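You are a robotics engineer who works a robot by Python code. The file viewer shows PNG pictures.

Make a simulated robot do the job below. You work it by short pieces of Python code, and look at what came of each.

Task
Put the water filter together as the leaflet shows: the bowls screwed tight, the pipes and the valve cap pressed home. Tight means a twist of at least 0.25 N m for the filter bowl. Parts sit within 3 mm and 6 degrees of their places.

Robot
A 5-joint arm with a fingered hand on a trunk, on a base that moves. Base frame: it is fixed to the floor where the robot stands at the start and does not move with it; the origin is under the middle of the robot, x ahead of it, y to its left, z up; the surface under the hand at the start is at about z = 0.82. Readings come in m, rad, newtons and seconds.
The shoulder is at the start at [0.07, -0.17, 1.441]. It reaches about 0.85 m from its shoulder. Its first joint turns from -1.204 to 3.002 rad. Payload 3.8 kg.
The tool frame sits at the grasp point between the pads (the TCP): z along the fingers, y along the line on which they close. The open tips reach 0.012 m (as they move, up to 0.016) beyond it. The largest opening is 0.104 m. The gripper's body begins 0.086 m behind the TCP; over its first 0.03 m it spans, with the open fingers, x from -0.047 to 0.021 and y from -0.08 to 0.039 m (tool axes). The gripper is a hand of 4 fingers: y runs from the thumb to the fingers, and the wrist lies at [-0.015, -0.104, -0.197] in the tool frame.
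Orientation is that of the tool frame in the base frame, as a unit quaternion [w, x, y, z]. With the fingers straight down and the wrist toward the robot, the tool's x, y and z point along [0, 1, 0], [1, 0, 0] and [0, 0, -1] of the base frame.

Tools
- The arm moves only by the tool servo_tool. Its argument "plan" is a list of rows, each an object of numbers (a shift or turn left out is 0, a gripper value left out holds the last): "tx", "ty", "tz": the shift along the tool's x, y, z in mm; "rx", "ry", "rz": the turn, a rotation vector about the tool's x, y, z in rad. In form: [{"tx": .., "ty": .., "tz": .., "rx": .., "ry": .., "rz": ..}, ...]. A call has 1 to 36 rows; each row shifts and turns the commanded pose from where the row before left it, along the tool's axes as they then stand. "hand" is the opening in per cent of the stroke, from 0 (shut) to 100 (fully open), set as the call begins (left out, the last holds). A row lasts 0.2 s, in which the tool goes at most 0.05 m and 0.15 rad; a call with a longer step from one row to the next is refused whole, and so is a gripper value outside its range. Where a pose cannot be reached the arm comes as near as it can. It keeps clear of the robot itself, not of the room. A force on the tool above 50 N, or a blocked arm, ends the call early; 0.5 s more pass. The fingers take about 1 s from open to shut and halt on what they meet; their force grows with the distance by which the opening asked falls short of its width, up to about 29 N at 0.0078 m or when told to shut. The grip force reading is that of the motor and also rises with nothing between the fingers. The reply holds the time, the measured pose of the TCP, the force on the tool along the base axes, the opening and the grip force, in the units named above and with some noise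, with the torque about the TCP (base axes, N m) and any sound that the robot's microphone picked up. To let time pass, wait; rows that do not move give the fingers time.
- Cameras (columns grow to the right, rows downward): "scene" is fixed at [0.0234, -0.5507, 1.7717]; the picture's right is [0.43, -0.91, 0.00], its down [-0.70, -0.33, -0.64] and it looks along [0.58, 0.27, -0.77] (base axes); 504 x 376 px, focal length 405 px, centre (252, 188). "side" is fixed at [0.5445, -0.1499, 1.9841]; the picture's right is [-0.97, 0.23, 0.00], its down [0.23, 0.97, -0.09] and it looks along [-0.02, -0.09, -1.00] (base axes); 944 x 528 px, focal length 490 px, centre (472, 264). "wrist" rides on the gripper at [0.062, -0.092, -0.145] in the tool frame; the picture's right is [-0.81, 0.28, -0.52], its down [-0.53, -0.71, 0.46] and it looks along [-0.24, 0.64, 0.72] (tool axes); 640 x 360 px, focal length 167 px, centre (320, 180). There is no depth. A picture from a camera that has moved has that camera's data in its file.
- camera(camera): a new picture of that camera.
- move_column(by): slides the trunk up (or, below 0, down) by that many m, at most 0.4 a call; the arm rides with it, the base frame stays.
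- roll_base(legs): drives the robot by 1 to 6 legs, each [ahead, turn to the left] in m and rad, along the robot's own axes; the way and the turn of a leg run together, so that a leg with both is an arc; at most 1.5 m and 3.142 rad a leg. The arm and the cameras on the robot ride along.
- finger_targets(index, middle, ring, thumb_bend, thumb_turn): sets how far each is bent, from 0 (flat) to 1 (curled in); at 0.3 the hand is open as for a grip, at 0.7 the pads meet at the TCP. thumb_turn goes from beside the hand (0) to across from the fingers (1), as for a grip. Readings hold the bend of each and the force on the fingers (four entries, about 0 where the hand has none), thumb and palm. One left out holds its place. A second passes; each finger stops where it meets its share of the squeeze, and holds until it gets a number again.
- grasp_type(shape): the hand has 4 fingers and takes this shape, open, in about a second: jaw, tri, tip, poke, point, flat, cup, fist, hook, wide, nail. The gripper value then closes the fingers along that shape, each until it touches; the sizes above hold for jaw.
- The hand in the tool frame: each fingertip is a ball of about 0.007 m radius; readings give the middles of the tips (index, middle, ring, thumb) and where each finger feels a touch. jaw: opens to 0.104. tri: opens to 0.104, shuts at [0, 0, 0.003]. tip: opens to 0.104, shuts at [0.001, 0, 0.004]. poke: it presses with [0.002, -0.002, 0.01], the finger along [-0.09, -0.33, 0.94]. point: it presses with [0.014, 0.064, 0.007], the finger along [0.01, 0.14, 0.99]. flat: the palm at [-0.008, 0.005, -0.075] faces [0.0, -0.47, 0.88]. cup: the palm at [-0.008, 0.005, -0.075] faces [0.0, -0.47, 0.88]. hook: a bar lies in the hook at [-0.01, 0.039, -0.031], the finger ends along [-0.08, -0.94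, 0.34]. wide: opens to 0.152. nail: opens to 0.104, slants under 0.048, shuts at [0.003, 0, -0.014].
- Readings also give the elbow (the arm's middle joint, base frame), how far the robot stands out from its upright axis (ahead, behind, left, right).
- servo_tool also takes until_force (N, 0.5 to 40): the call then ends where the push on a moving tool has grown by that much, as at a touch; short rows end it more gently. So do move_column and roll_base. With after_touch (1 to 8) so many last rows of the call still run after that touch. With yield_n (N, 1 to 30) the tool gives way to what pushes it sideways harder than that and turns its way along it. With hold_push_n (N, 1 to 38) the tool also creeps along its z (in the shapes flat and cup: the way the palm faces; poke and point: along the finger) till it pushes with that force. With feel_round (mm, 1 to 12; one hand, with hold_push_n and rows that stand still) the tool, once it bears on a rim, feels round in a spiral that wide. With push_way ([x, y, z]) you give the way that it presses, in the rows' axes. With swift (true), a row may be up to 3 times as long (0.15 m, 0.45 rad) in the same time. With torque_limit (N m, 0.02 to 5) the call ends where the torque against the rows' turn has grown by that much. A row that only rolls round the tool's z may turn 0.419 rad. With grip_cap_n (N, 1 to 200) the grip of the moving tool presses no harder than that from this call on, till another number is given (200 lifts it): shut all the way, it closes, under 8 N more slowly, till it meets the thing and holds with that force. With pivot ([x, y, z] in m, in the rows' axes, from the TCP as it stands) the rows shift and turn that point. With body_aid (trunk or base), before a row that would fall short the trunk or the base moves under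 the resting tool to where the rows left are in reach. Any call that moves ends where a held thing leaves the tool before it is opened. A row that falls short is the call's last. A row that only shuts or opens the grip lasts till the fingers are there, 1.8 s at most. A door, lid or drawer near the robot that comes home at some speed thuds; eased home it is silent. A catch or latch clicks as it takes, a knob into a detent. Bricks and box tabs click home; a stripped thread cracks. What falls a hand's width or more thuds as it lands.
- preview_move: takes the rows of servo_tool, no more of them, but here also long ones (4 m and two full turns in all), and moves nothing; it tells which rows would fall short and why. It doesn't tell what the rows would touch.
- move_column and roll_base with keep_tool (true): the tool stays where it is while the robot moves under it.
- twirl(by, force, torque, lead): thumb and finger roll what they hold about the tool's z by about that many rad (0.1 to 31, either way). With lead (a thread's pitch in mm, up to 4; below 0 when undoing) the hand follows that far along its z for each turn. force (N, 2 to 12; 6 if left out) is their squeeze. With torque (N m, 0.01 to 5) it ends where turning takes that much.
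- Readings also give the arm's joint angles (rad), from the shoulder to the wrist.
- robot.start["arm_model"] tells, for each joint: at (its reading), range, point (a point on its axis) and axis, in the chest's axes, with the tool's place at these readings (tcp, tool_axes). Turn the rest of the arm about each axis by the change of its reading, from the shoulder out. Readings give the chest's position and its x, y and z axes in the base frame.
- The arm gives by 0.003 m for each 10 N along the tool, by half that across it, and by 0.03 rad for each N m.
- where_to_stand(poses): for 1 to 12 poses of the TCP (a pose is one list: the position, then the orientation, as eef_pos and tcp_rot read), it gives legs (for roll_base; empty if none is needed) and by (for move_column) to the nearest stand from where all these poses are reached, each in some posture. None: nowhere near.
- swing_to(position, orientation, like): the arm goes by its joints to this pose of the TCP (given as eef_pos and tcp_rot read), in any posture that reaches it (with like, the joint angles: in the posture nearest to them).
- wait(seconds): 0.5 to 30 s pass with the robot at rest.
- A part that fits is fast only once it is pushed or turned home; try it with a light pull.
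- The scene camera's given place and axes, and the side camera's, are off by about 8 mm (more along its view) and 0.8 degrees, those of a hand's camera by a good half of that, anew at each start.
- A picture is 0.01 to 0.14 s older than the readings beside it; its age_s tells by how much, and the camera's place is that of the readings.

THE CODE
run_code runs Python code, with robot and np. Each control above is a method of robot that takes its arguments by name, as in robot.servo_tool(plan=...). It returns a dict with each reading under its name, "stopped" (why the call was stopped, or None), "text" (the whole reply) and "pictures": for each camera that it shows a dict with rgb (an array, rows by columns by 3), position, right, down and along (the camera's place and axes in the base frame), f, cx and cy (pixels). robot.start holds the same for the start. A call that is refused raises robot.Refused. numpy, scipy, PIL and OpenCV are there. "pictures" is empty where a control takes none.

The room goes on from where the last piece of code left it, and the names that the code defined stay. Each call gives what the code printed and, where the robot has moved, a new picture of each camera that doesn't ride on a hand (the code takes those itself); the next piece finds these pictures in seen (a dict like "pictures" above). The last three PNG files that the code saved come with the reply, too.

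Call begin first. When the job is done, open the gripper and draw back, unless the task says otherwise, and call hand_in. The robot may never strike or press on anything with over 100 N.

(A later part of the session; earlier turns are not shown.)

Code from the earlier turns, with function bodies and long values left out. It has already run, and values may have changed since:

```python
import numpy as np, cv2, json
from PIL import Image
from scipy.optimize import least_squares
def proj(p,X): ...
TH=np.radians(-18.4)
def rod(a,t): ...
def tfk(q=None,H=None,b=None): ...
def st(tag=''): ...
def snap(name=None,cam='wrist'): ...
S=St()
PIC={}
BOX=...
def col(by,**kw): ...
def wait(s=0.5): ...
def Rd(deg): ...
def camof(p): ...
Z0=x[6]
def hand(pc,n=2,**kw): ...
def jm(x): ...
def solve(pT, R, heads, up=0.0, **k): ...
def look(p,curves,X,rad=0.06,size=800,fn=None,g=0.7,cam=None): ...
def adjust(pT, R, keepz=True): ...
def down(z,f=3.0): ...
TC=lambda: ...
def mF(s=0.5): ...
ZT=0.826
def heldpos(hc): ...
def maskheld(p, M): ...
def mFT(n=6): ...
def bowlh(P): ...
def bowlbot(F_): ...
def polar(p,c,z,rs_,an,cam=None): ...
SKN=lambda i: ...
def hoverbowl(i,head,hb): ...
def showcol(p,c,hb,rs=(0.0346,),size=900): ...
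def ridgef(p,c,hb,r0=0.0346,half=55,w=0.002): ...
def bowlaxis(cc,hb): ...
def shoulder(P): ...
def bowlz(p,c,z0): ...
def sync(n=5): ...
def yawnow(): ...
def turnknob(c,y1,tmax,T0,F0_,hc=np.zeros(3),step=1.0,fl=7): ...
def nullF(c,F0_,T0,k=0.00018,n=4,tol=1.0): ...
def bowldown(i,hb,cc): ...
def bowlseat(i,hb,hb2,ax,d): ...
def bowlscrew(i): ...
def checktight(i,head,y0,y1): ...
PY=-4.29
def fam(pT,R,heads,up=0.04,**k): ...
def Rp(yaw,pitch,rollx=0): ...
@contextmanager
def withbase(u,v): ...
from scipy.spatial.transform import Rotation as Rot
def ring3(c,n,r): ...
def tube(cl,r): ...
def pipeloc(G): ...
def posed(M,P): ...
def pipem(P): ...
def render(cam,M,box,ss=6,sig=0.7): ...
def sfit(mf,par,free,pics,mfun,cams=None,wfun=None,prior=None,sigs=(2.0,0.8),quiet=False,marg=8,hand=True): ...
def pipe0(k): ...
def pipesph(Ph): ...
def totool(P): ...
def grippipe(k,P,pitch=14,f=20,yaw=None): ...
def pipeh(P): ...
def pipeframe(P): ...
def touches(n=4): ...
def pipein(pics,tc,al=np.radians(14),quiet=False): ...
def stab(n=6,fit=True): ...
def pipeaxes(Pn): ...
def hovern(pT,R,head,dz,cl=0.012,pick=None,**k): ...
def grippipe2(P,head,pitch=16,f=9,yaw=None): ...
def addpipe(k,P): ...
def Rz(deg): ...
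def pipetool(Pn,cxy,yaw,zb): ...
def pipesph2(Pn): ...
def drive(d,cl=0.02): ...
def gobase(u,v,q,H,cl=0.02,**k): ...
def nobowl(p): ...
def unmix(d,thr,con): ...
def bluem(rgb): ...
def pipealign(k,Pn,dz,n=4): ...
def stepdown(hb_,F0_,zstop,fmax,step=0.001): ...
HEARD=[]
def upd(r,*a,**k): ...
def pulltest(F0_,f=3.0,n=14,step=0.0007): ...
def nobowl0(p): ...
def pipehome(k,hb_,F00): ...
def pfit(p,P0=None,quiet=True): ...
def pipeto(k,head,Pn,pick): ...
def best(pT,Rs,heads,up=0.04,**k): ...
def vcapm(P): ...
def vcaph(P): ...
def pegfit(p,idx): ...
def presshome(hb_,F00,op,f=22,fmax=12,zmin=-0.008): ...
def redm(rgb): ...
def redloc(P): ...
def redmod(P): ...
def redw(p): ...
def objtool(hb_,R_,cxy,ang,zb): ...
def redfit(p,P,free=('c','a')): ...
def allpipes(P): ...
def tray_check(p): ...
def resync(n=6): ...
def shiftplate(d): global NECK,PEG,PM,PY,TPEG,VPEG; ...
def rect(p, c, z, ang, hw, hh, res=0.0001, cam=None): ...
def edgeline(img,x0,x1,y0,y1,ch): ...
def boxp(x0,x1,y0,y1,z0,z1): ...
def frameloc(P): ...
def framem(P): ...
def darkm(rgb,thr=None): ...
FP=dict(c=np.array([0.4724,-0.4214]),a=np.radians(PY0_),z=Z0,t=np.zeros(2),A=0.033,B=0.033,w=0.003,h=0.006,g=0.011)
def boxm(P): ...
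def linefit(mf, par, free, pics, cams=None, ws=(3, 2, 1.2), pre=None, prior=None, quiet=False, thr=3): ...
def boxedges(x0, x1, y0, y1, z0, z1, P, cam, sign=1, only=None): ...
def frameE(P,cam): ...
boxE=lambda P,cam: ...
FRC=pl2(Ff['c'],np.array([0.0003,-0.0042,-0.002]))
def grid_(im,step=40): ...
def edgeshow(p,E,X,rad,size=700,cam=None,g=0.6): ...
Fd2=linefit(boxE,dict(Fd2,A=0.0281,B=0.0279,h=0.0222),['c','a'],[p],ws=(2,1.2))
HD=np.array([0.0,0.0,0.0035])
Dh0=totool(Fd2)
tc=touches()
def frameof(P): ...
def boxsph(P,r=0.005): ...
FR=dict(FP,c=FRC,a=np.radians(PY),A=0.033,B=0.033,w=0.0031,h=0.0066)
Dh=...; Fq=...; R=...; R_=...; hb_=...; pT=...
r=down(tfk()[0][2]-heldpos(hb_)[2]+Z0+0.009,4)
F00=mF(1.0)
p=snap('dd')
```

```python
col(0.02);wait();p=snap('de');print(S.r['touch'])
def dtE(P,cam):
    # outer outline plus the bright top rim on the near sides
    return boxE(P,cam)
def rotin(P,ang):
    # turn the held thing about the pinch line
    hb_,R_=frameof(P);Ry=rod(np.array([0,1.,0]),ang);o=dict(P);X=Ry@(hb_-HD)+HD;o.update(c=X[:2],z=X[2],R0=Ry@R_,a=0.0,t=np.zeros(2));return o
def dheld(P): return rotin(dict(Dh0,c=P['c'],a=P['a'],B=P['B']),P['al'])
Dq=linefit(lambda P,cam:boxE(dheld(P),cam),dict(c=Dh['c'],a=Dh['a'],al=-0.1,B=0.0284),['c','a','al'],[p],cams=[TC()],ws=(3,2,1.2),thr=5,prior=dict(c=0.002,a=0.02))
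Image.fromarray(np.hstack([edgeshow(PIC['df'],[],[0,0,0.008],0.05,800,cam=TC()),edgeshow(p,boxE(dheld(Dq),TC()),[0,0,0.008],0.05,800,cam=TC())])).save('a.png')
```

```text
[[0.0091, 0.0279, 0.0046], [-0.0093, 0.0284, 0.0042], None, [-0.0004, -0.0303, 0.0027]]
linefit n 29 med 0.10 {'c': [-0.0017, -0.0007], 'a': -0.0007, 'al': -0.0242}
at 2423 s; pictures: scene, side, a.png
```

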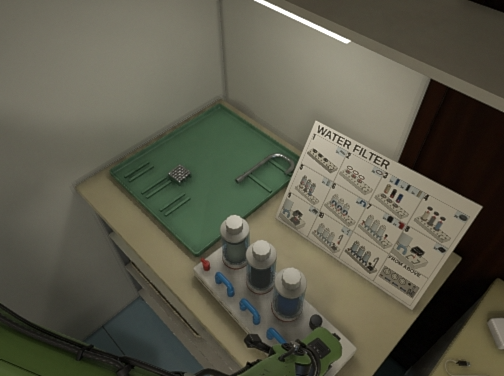

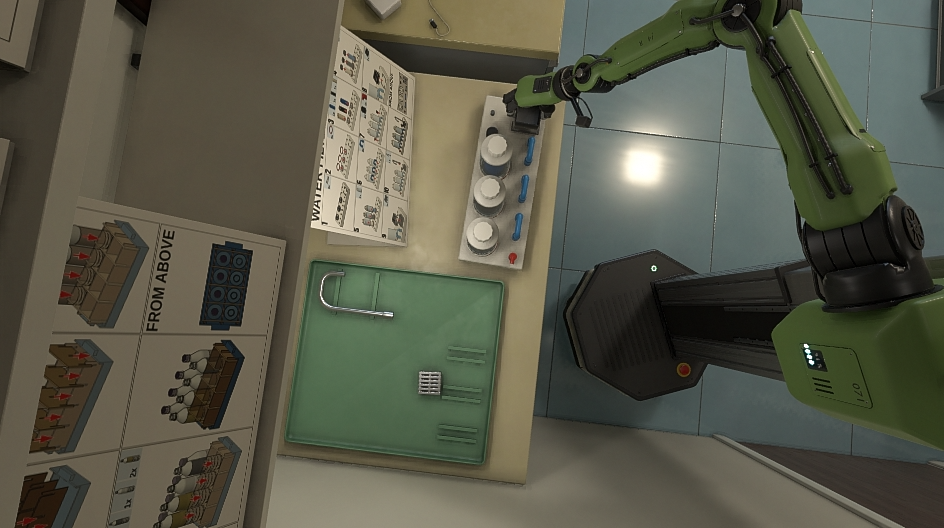

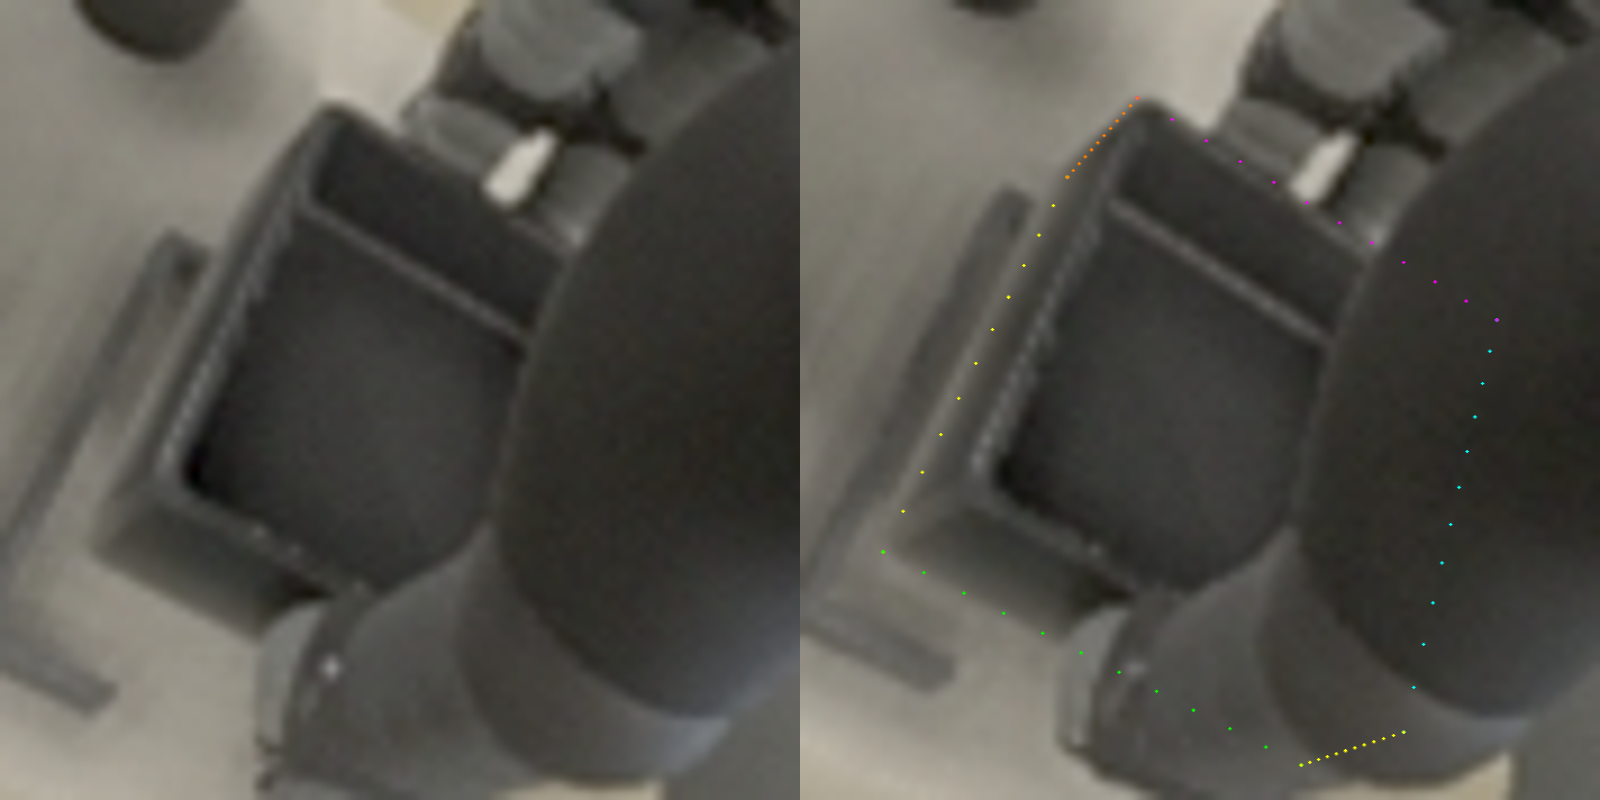

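```python
pT,Rt=tfk();adjust(pT+Rt@[-0.0017,0,0],Rt);hb_=np.array([0,-0.0009,0.0195])
r=down(Z0+0.0195+0.010,4);F00,T00=mFT(6)
def stepdown2(hb_,F00,T00,zstop,fmax,step=0.0008):
    while heldpos(hb_)[2]-Z0>zstop+0.0002:
        col(-step);Fm,Tm=mFT(2);F_=Fm-F00;print('%.1f'%((heldpos(hb_)[2]-Z0)*1e3),F_.round(1),(Tm-T00).round(2))
        if F_[2]>fmax or np.linalg.norm(F_[:2])>6: break
    return F_
F_=stepdown2(hb_,F00,T00,-0.003,4.5);p=snap('dd2')
Image.fromarray(np.hstack([look(x,[],[*FRC,Z0+0.01],0.06,800) for x in (PIC['dd'],p)])).save('a.png')
```

```text
9.2 [-0.  -0.3 -0.1] [-0.   -0.02  0.02]
8.3 [ 0.1 -0.1  0. ] [ 0.02  0.01 -0.02]
7.6 [-0.1 -0.   0.5] [0.03 0.02 0.03]
6.8 [-0.1  0.1  0. ] [ 0.02  0.03 -0.02]
6.1 [ 0.3 -0.2  0. ] [ 0.01 -0.01  0.01]
5.2 [0.2 0.  0.8] [0.05 0.03 0.01]
4.4 [-0.1 -0.2 -0.1] [ 0.04  0.02 -0.01]
3.6 [ 0.1  0.  -0.2] [ 0.01  0.01 -0.  ]
2.8 [ 0.7 -0.1 -0.1] [-0.01  0.    0.  ]
1.9 [ 0.4 -0.2  0.2] [ 0.02 -0.01  0.02]
1.1 [ 0.3 -0.1  0. ] [-0.01  0.02  0.03]
0.3 [0.1 0.1 1. ] [-0.01  0.    0.  ]
-0.4 [-0.1 -0.3  2. ] [-0.02 -0.04  0.01]
-1.2 [ 0.1 -0.4  3.6] [-0.02 -0.08  0.02]
-2.0 [-0.2 -0.5  3.8] [-0.03 -0.06  0.02]
-2.7 [-0.7 -0.4  8.2] [-0.05 -0.09 -0.02]
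at 2454 s; pictures: scene, side, a.png
```

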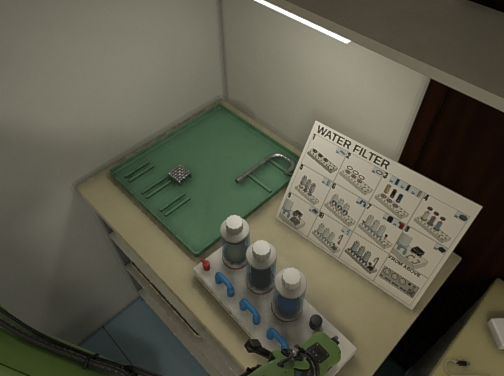

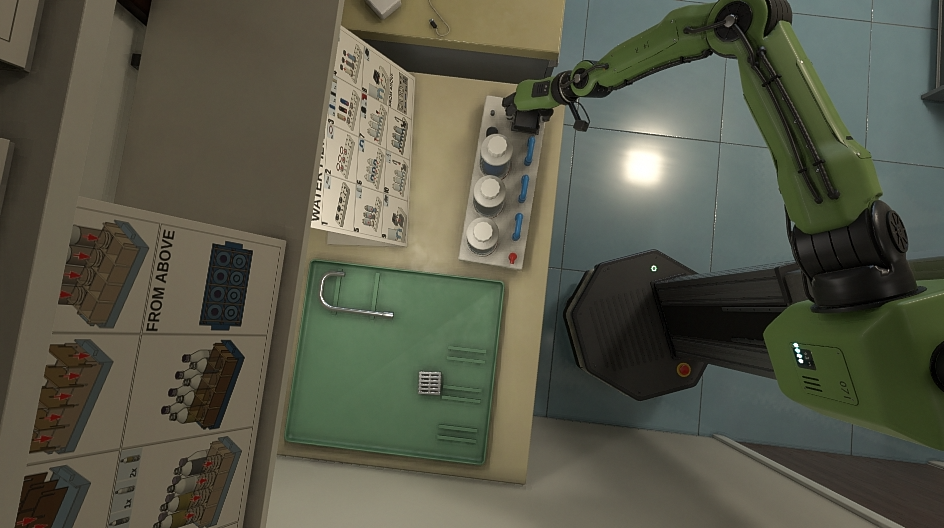

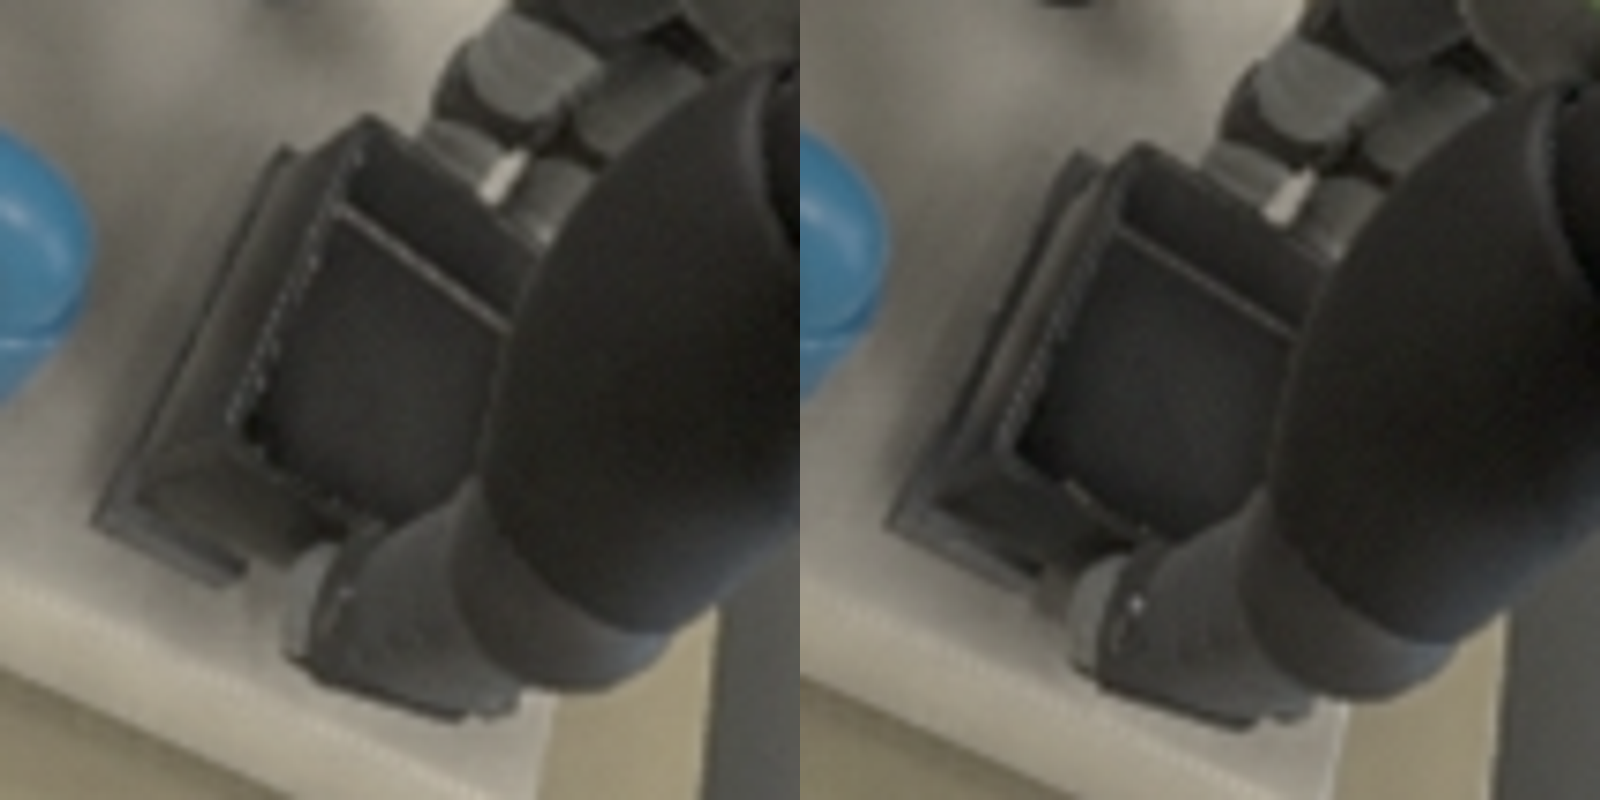

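```python
col(0.0015);print(mF()-F00);hand(64,4);S.held=None;wait();col(0.05);wait();p=snap('dz')
Fq=linefit(frameE,FR,['c','a'],[p],ws=(2,1.2),thr=6,prior=dict(c=0.002,a=0.005))
im=rect(p,FRC,Z0+0.0222,PY,0.05,0.05,0.000125)[:800,:800]
Image.fromarray(np.hstack([look(p,[],[*FRC,Z0+0.01],0.06,800,g=0.55),(255*(grid_(im,80)/255.)**0.55).astype(np.uint8)])).save('a.png')
```

```text
[ 0.1551 -0.6088  5.83  ]
linefit n 51 med 0.29 {'c': [0.4713, -0.4245], 'a': -0.076}
at 2460 s; pictures: scene, side, a.png
```

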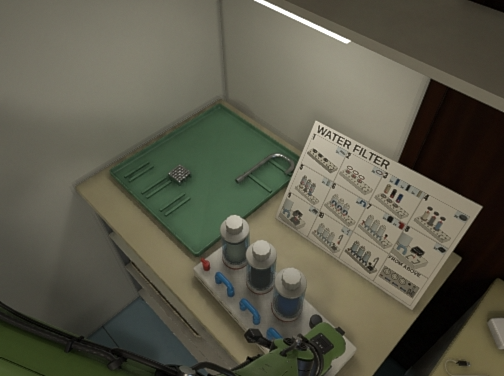

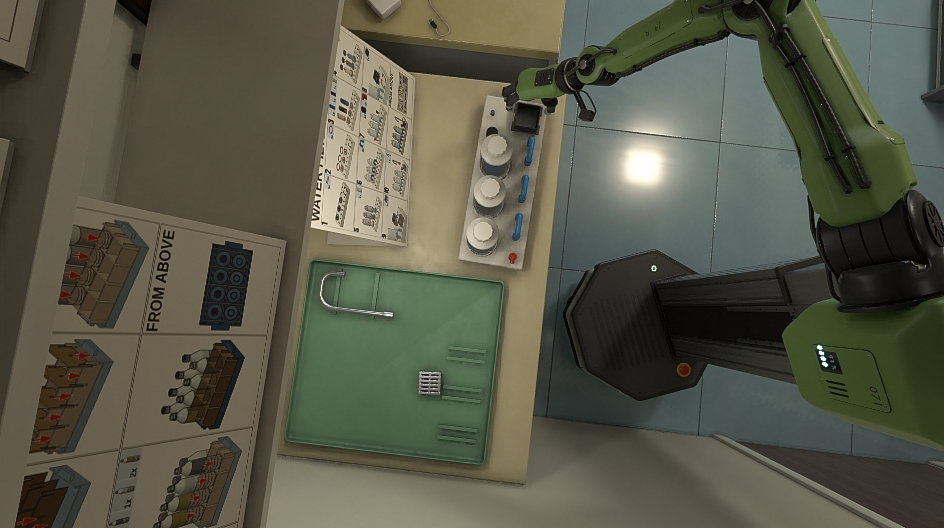

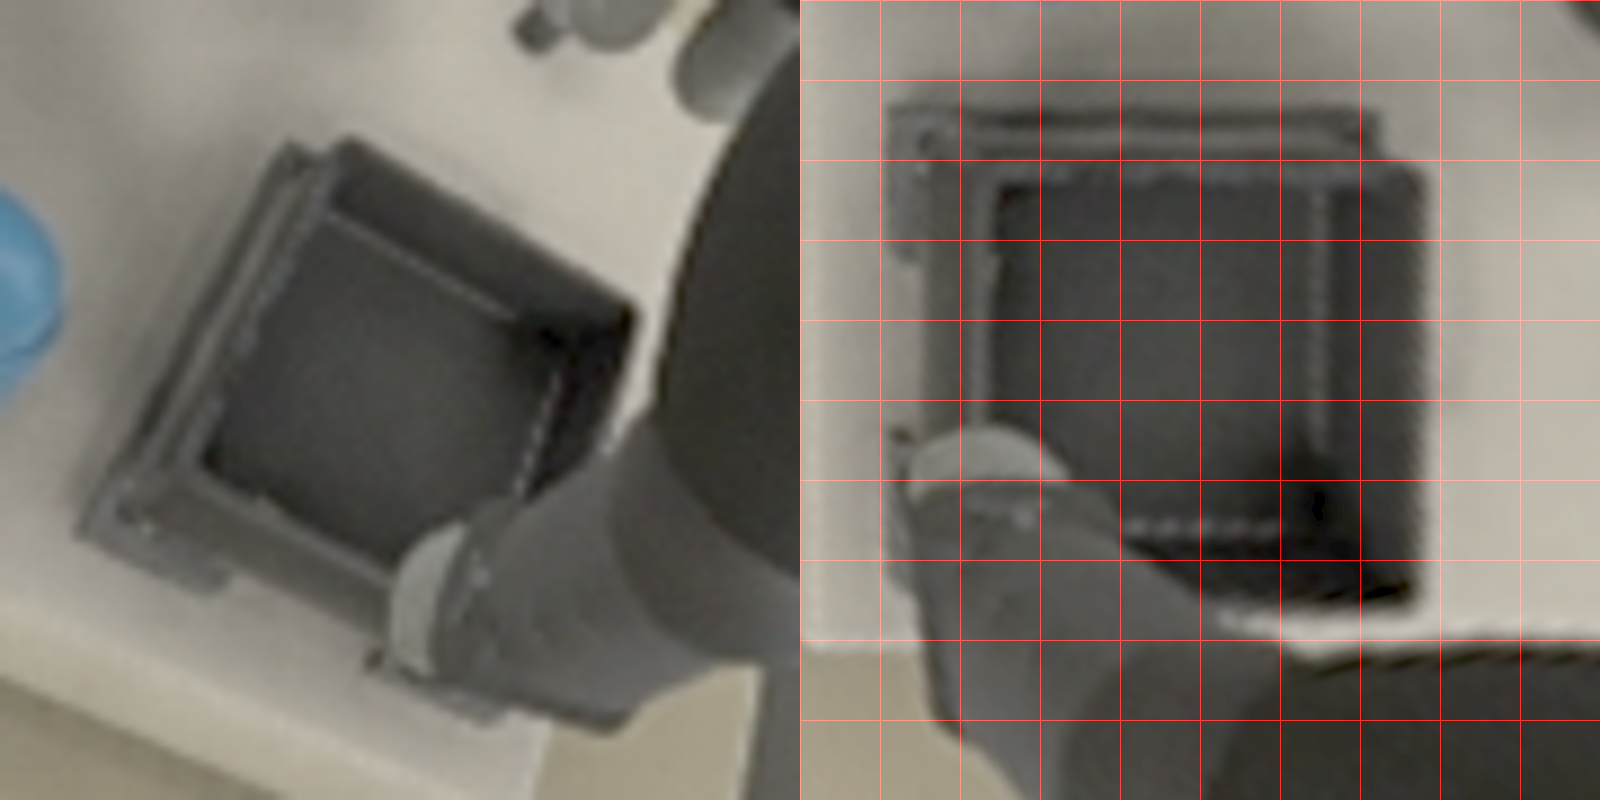

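```python
BOX['dtray']=([FRC[0]-0.031,FRC[1]-0.031,0.8],[FRC[0]+0.031,FRC[1]+0.031,Z0+0.0225])
col(0.08);hand(62,2);R=Rd(92.5)
print(hovern(np.r_[0.6405,0.207,ZT+0.026],R,66,0.05,0.012,pick=lambda x:x[5]));wait();st();p=snap('ga')
ims=[grid_(rect(x,[0.642,0.207],z,0,0.04,0.04,0.000125)[:640,:640],80) for x,z in ((p,0.85),(PIC['p1a'],0.85))]
Image.fromarray(np.hstack([look(p,[],[0.642,0.207,0.84],0.05,640,g=0.6)]+[(255*(x/255.)**0.6).astype(np.uint8) for x in ims])).save('a.png')
```

```text
True
 t=2474 T [0.6409 0.2068 0.9019] read [0.6412 0.2061 0.9028] yaw 92.4 tilt 0.0 q [-0.8846  1.8907  1.1549  0.7057  1.521 ] H 1.2173 F [-0.4, 0.6, -0.1] open 0.0645 grip 0.0 stop None ['mean force: [0.16, -0.26, -0.17]']
at 2474 s; pictures: scene, side, a.png
```

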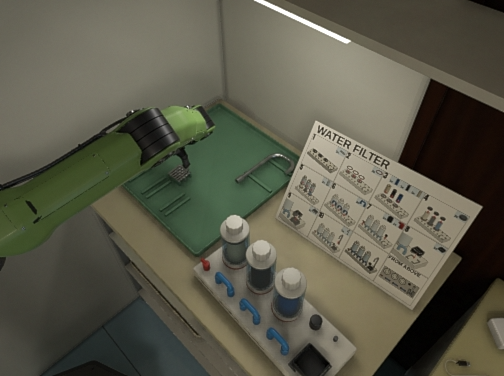

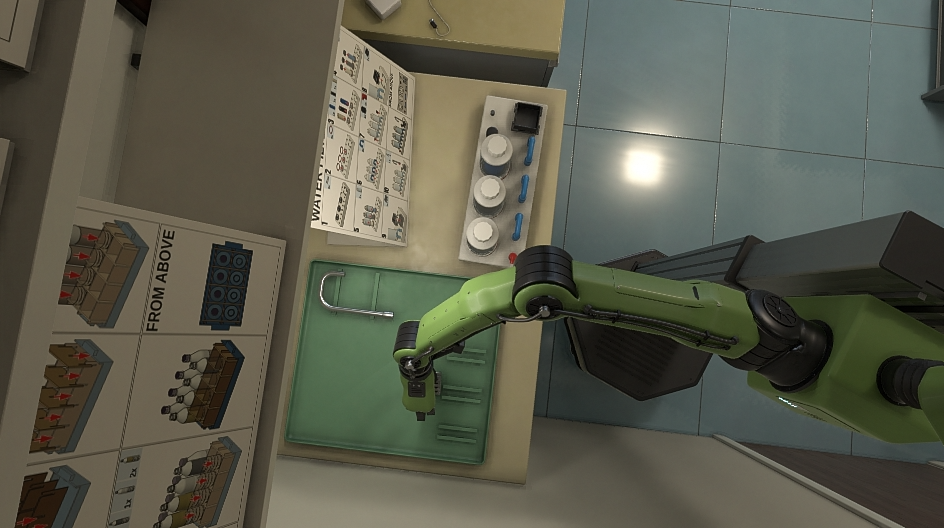

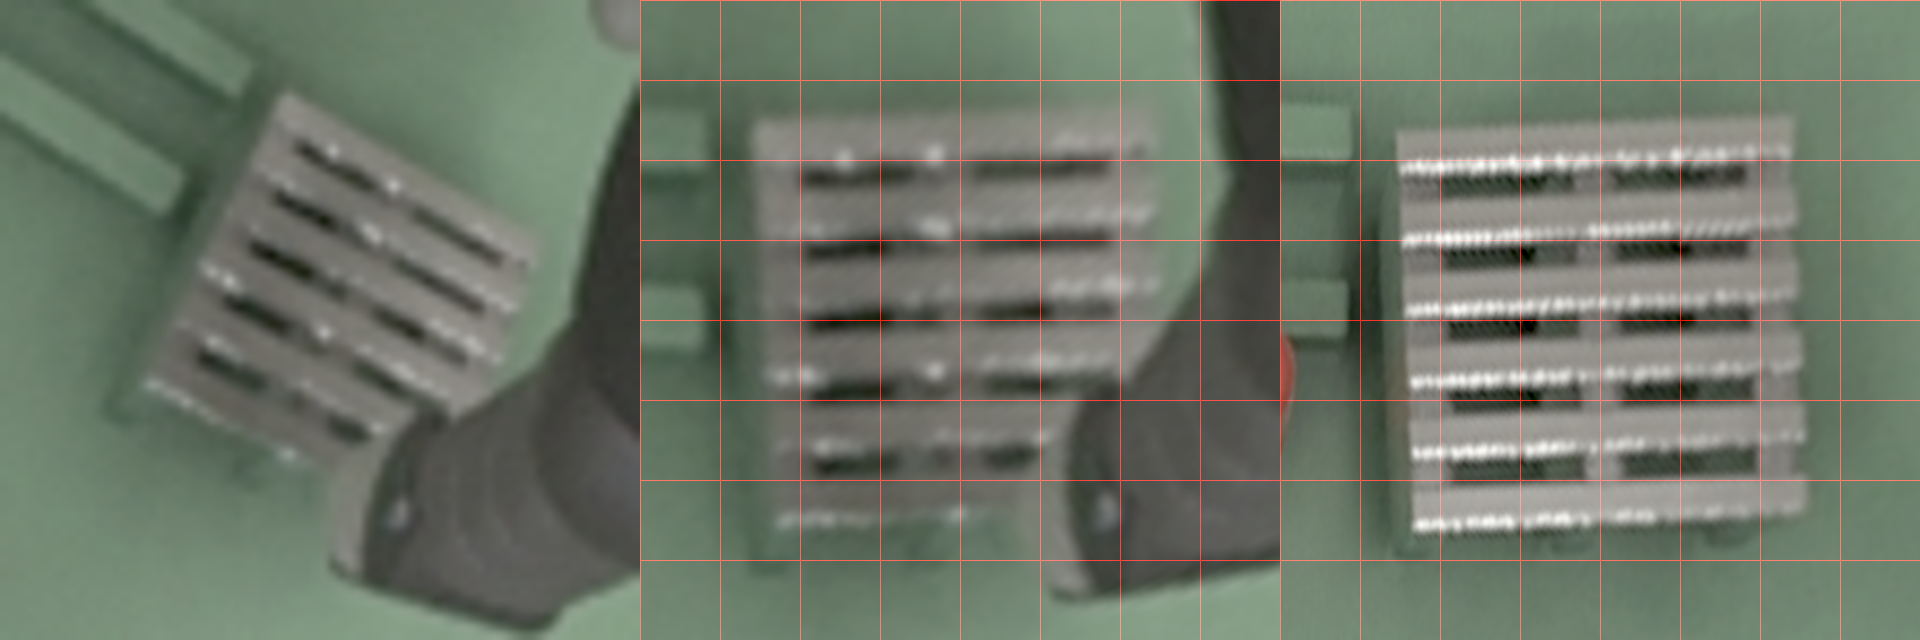

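```python
def gridE(P,cam):
    # edges of the top face only
    V=posed([boxp(-P['A'],P['A'],-P['B'],P['B'],P['h']-0.0005,P['h']-0.0005)],P)[0][[0,2,6,4]];cen=V.mean(0);L=[]
    for i in range(4):
        A_,B_=V[i],V[(i+1)%4];a,b,c_=proj(cam,[A_,B_,cen]);n=np.array([(b-a)[1],-(b-a)[0]]);L.append((A_,B_,-(1 if n@(a-c_)>0 else -1)))
    return L
ng=lambda a:(a[...,0]-a[...,1])*3
GD=dict(c=np.array([0.643,0.2085]),a=np.radians(2.5),z=ZT,t=np.zeros(2),A=0.025,B=0.025,h=0.022)
print('p1a');linefit(gridE,GD,['c','a','A','B'],[PIC['p1a']],pre=ng)
Fg=linefit(gridE,GD,['c','a','A','B'],[p],pre=ng,prior=dict(A=0.0005,B=0.0005))
R=Rd(90+np.degrees(Fg['a']));adjust(np.r_[Fg['c'],0.88],R);wait();p=snap('gb');Fg=linefit(gridE,Fg,['c','a','A','B'],[p],pre=ng,prior=dict(A=0.0005,B=0.0005),ws=(2,1.2));e=Fg['c']-tfk()[0][:2];print(e)
if np.linalg.norm(e)>0.0006: adjust(np.r_[Fg['c'],0.88],R)
r=down(0.8487,4);assert not r['stopped'];print(mF());Gh0=totool(Fg)
hand(0,8,grip_cap_n=3);wait(0.6);st();hand(0,3,grip_cap_n=6);wait();st();S.op=0.052
col(0.004);wait();st();p=snap('gh')
Image.fromarray(np.hstack([edgeshow(PIC['gb'],gridE(Fg,camof(PIC['gb'])),[*Fg['c'],0.845],0.05,700),edgeshow(p,gridE(Gh0,TC()),[0,0,0.005],0.05,700,cam=TC())])).save('a.png')
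```

```text
p1a
linefit n 77 med 0.22 {'c': [0.6428, 0.2074], 'a': 0.0449, 'A': 0.025, 'B': 0.0256}
linefit n 40 med 0.18 {'c': [0.6431, 0.2092], 'a': 0.0686, 'A': 0.0251, 'B': 0.0254}
linefit n 40 med 0.24 {'c': [0.6419, 0.2095], 'a': 0.0671, 'A': 0.0241, 'B': 0.0254}
[-0.0011  0.0002]
[0.3195 0.1168 0.04  ]
 t=2484 T [0.642  0.209  0.8488] read [0.6425 0.208  0.8491] yaw 93.9 tilt 0.0 q [-0.8811  1.9034  1.1369  0.7403  1.5129] H 1.1565 F [0.2, 0.2, -0.7] open 0.0432 grip 2.9 stop None ['mean force: [0.33, -0.23, 0.34]', 'touch: [[0.0069, 0.0242, 0.0005], [-0.0054, 0.0253, 0.0007], -, [-0.0002, -0.0251, 0.0024]]']
 t=2485 T [0.642  0.209  0.8488] read [0.6425 0.208  0.8491] yaw 93.9 tilt 0.0 q [-0.8811  1.9034  1.1369  0.7403  1.5129] H 1.1565 F [-0.1, 0.0, -0.1] open 0.0375 grip 6.0 stop None ['mean force: [-0.3, -0.09, -0.03]', 'touch: [[0.0072, 0.0267, -0.0051], [-0.0027, 0.0261, -0.0005], -, [-0.0001, -0.0208, 0.0019]]']
 t=2486 T [0.6419 0.2091 0.8528] read [0.6412 0.2094 0.8521] yaw 93.9 tilt 0.0 q [-0.881   1.9034  1.1371  0.74    1.513 ] H 1.1605 F [0.5, -0.1, 0.3] open 0.0375 grip 6.3 stop None ['mean force: [0.17, 0.78, -0.52]', 'touch: [[0.0066, 0.0272, -0.0049], [-0.003, 0.0257, 0.0006], -, [-0.001, -0.0212, 0.0021]]']
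at 2486 s; pictures: scene, side, a.png
```

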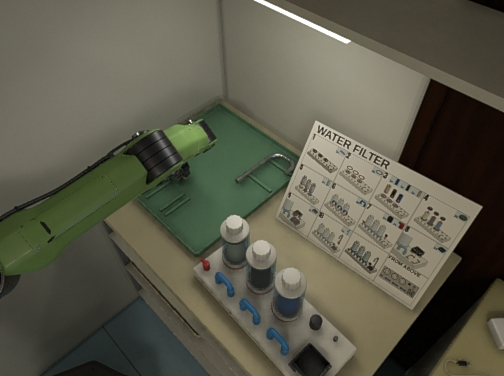

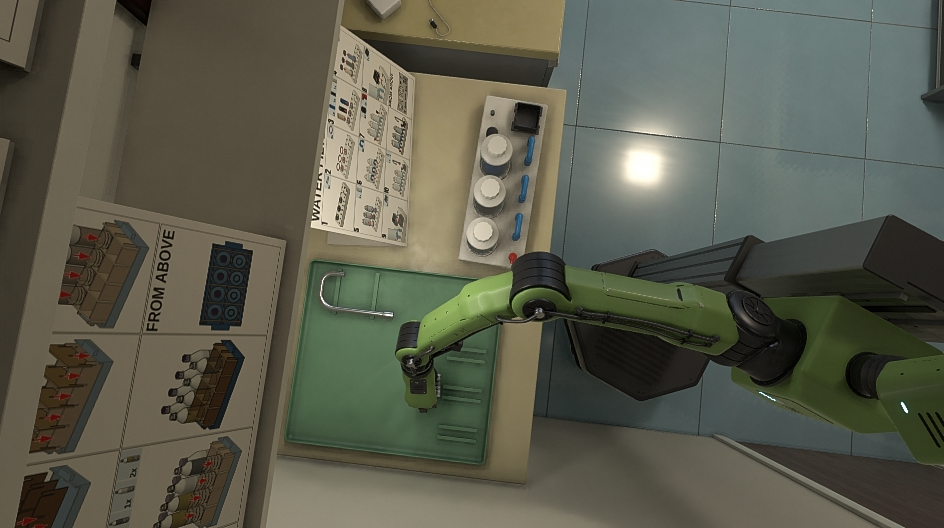

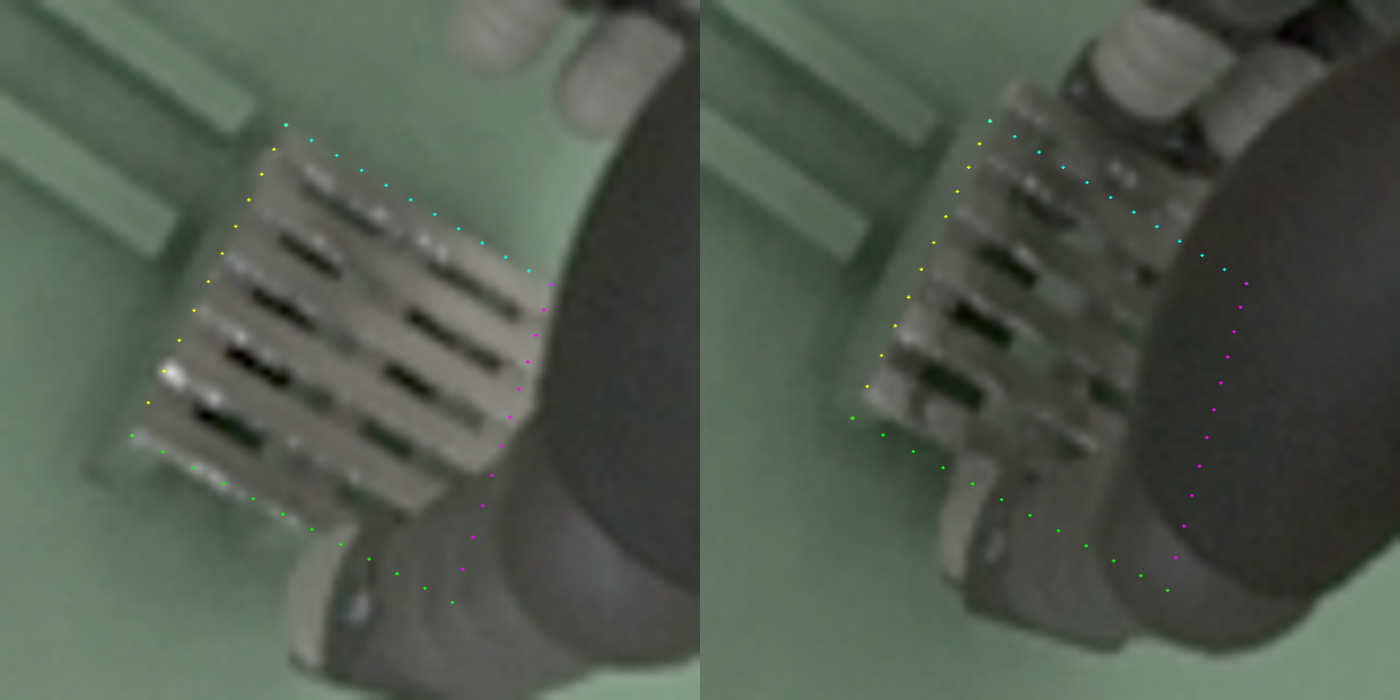

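```python
col(-0.004);hand(0,2,grip_cap_n=2);hand(50,4);hand(62,3);wait();col(0.035);wait();p=snap('gc')
Fg=linefit(gridE,dict(GD,c=Fg['c']),['c','a'],[p],pre=ng,ws=(5,3,2,1.2))
Image.fromarray(edgeshow(p,gridE(Fg,camof(p)),[*Fg['c'],0.845],0.05,700)).save('a.png')
print('pick');fam([*Fg['c'],0.848],Rd(np.degrees(Fg['a'])),range(40,84,4),op=0.06,sh='tri',skip=('grid',))
for u,v in ((-0.0575,0.03),(0.04,0.03),(0.04,-0.06)):
  with withbase(u,v):
    print('place',u,v)
    for l in solve([*FRC,Z0+0.033],Rd(90+PY),range(-12,40,4),0.05,op=0.058,sh='tri',skip=('dtray',)): print('   head %.0f'%np.degrees(l[2][6]-TH),l[2][:6].round(2),'jm %.2f'%jm(l[2]),l[0],l[1])
```

```text
linefit n 24 med 0.44 {'c': [0.6387, 0.2114], 'a': 0.2178}
pick
   head 44 [ 0.5   0.32  1.25 -1.18  0.48  1.29] jm 0.72 0.0083 rail4
   head 48 [ 0.45  0.36  1.01 -0.92  0.55  1.37] jm 0.76 0.0083 rail4
   head 52 [ 0.45  0.39  0.79 -0.71  0.61  1.42] jm 0.75 0.0083 rail4
place -0.0575 0.03
   head 12 [-0.97  2.06  0.81  1.48  0.97  1.12] jm 0.18 0.0001 pp2:0
   head 16 [-1.03  1.96  0.79  1.44  0.91  1.16] jm 0.12 0.0001 pp2:0
   head 20 [-1.07  1.87  0.76  1.42  0.87  1.19] jm 0.08 0.0001 pp2:0
place 0.04 0.03
   head -4 [-0.55  2.42  0.88  1.83  1.23  0.86] jm 0.15 -0.0 pp2:0
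   head -4 [-0.91  2.25  1.22  1.24  0.92  1.14] jm 0.25 0.0001 pp2:0
   head 0 [-1.    2.15  1.21  1.16  0.85  1.19] jm 0.15 0.0001 pp2:0
   head 4 [-1.06  2.05  1.18  1.13  0.8   1.23] jm 0.09 0.0001 pp2:0
place 0.04 -0.06
   head -4 [-0.37  2.46  1.35  1.49  1.35  0.89] jm 0.10 -0.0 pp2:0
   head -4 [-0.78  2.32  1.57  0.97  1.04  1.13] jm 0.24 0.0001 pp2:0
   head 0 [-0.28  2.47  1.14  1.74  1.46  0.8 ] jm 0.10 -0.0 pp2:0
   head 0 [-0.92  2.21  1.54  0.87  0.94  1.2 ] jm 0.23 0.0001 pp2:0
   head 4 [-1.    2.11  1.51  0.83  0.88  1.25] jm 0.15 0.0001 pp2:0
   head 8 [-1.06  2.01  1.47  0.81  0.82  1.28] jm 0.09 0.0001 pp2:0
at 2494 s; pictures: scene, side, a.png
```

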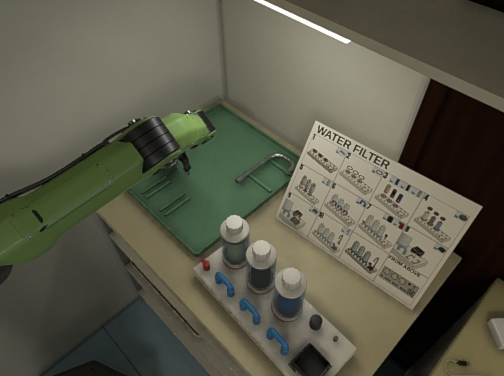

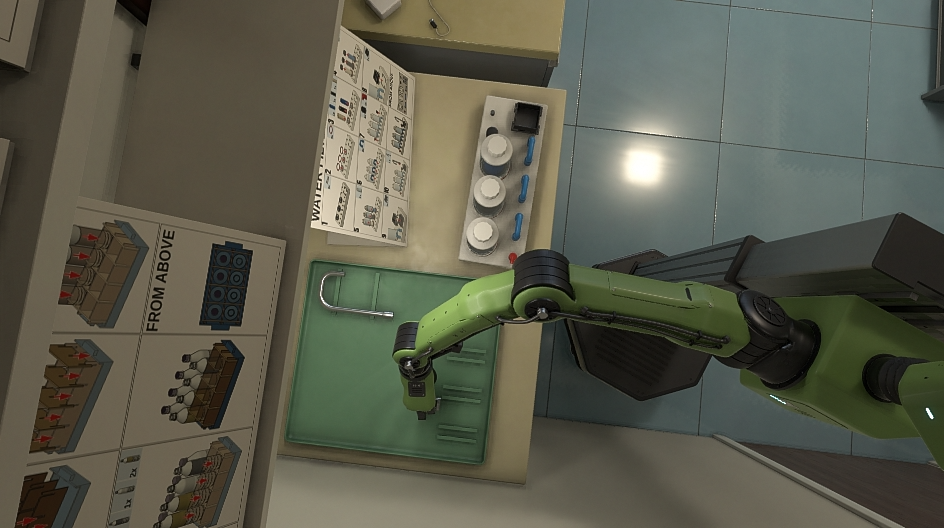

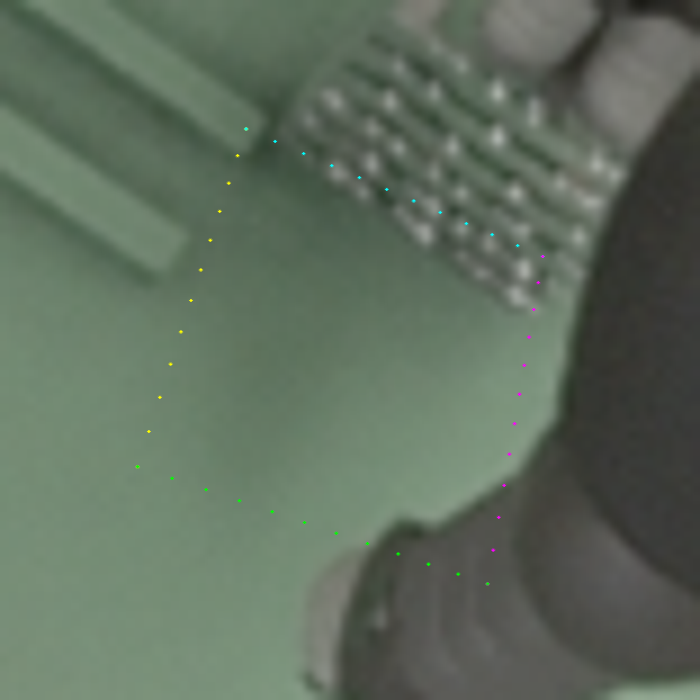

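```python
r=wait();print(r['text']);p=snap('gd');ps=snap(None,'scene');pd=snap(None,'side')
Image.fromarray(np.hstack([look(p,[],[0.642,0.23,0.86],0.07,700,g=0.6),look(ps,[],[0.642,0.23,0.86],0.09,700,g=0.6),look(pd,[],[0.642,0.23,0.86],0.09,700,g=0.6)])).save('a.png');print(HEARD[-3:])
```

```text
time_s: 2494.2
eef_pos: [0.6752, -0.0044, 0.8836]
tcp_rot: [0.001, 0.128, 0.992, 0.0]
ft_force: [-0.7, 0.2, -0.1]
mean force: [-0.09, 0.01, -0.6]
torque: [-0.04, -0.02, 0.0]
opening: 0.0662
gripper_force: 0.1
shape: tri
bend: [0.44, 0.45, 0.95, 0.45, 0.99]
finger forces: [0.9, 0.8, 0.0, 0.1, 0.1, 0.1]
fingertips: [[0.0089, 0.0394, 0.0042], [-0.0093, 0.0389, 0.0044], [-0.0254, -0.0072, -0.0553], [0.0, -0.0406, 0.0025]]
touch: [[0.0035, 0.0404, 0.003], [-0.0027, 0.04, 0.0034], -, -]
joint angles: [-0.883, 1.902, 0.0, 1.143, 0.0, 0.73, 1.51]
elbow: [0.4326, -0.1564, 1.2395]
trunk travel left (down, up): [-0.644, 0.296]
robot x, y, heading: [-0.0497, 0.0489, 0.824]
stands out: [0.521, 0.272, 0.309, 0.683]
chest position: [-0.0475, 0.0488, 1.1937]
chest axes: [[0.6788, 0.7343, -0.0001], [-0.7343, 0.6788, 0.0003], [0.0003, -0.0002, 1.0]]
[(2217.1, 'heard: snap'), (2237.4, 'heard: pop'), (2331.0, 'heard: snap')]
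at 2494 s; pictures: scene, side
```

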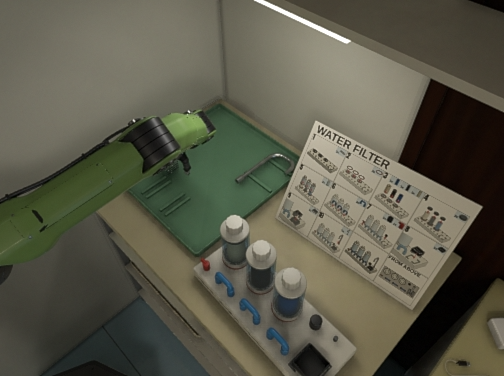

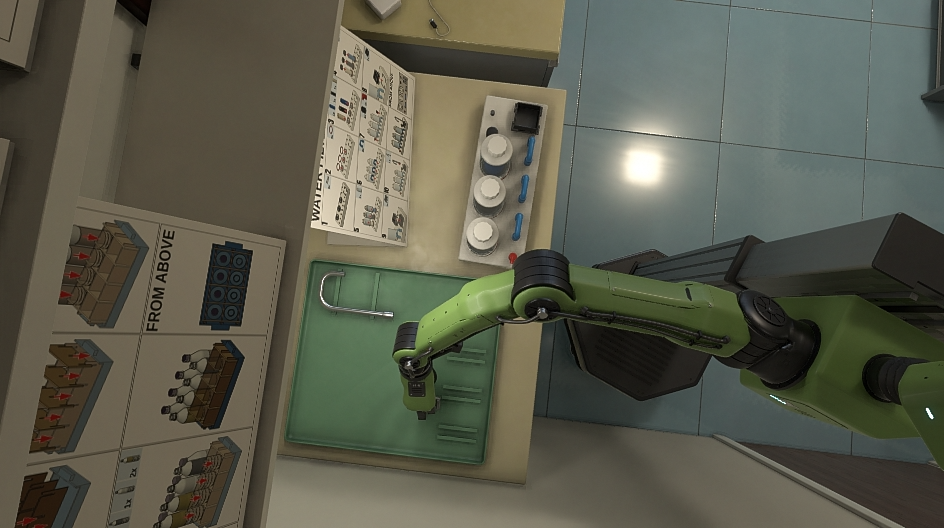

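```python
def gridloc(P=None):
    L=[boxp(-0.025,0.025,y-0.0028,y+0.0028,0.0195,0.022) for y in np.linspace(-0.0222,0.0222,6)]
    return L+[boxp(x-0.0022,x+0.0022,-0.025,0.025,0,0.0195) for x in (-0.0228,0,0.0228)]
def hang(ang,piv=np.array([0,0.022,0.016])):
    pT,Rt=tfk();X0=pT+Rt@[0,0.040,0.0032];R_=Rz(yawnow()-90)@rod(np.array([1.,0,0]),np.radians(ang));return [(m-piv)@R_.T+X0 for m in gridloc()]
for ang in (45,60,75): print(ang,min(m[:,2].min() for m in hang(ang)))
ims=[np.hstack([look(p,hang(ang)[:6],[0.642,0.23,0.86],0.06,450,g=0.6) for ang in (45,60,75)]),np.hstack([look(ps,[],[0.642,0.23,0.86],0.07,450,g=0.6),look(ps,hang(60),[0.642,0.23,0.86],0.07,450,g=0.6),look(pd,[],[0.642,0.23,0.86],0.07,450,g=0.6)])]
Image.fromarray(np.vstack(ims)).save('a.png')
```

```text
45 0.8360642211442737
60 0.8319087543811576
75 0.8310723298017997
at 2494 s; pictures: a.png
```

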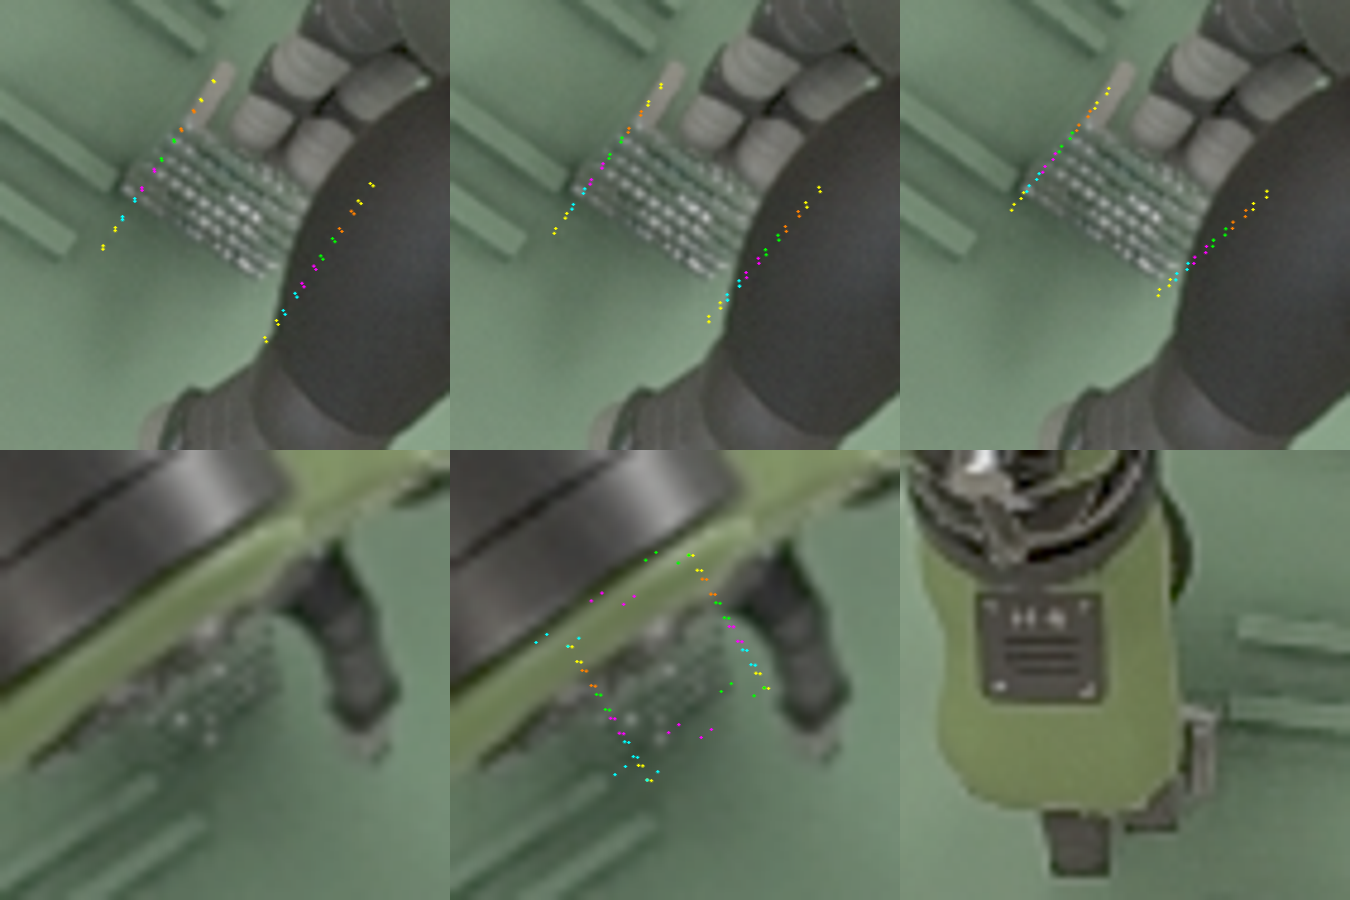

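```python
def untile(p,X,rad,size,pts,cam=None):
    c=camof(p) if cam is None else cam;X=np.array(X);uv=proj(c,X);h=int(max(12,c['f']*rad/((X-c['position'])@c['along'])))
    return (np.array(pts)+0.5)*(2*h)/size-0.5+[int(uv[0])-h,int(uv[1])-h]
uv=untile(p,[0.642,0.23,0.86],0.06,450,[(121,190),(186,127),(227,62),(264,281)])
Lp=np.array([[-0.025,-0.025,0.022],[-0.025,0.025,0.022],[-0.025,0.025,0.0],[0.025,-0.025,0.022]])
pT,Rt=tfk();X0=pT+Rt@[0,0.040,0.0032]
def pose(x): return Rz(x[0])@rod(np.array([1.,0,0]),np.radians(x[1])),np.array([0,x[2],x[3]])
def f(x): R_,pv=pose(x);return (proj(camof(p),(Lp-pv)@R_.T+X0+[x[4],0,0])-uv).ravel()
s=least_squares(f,[4,85,0.022,0.012,0],x_scale=[1,1,1e-3,1e-3,1e-3]);print(s.x,s.fun.round(1))
R_,pv=pose(s.x);M=[(m-pv)@R_.T+X0+[s.x[4],0,0] for m in gridloc()];print('lowest',min(m[:,2].min() for m in M)-ZT,'E',(np.array([0,-0.025,0])-pv)@R_.T+X0,X0)
print(mFT(8))
```

```text
[ 1.1605 99.0577  0.0147  0.0026 -0.0001] [-0.2 -0.2  0.4  0.4  0.1 -0.2 -0.4  0. ]
lowest 0.012377437161396942 E [0.6391 0.258  0.8418] [0.6392 0.2492 0.8806]
(array([ 0.0388,  0.0498, -0.3562]), array([-0.0332, -0.015 ,  0.0087]))
at 2499 s; pictures: scene, side
```

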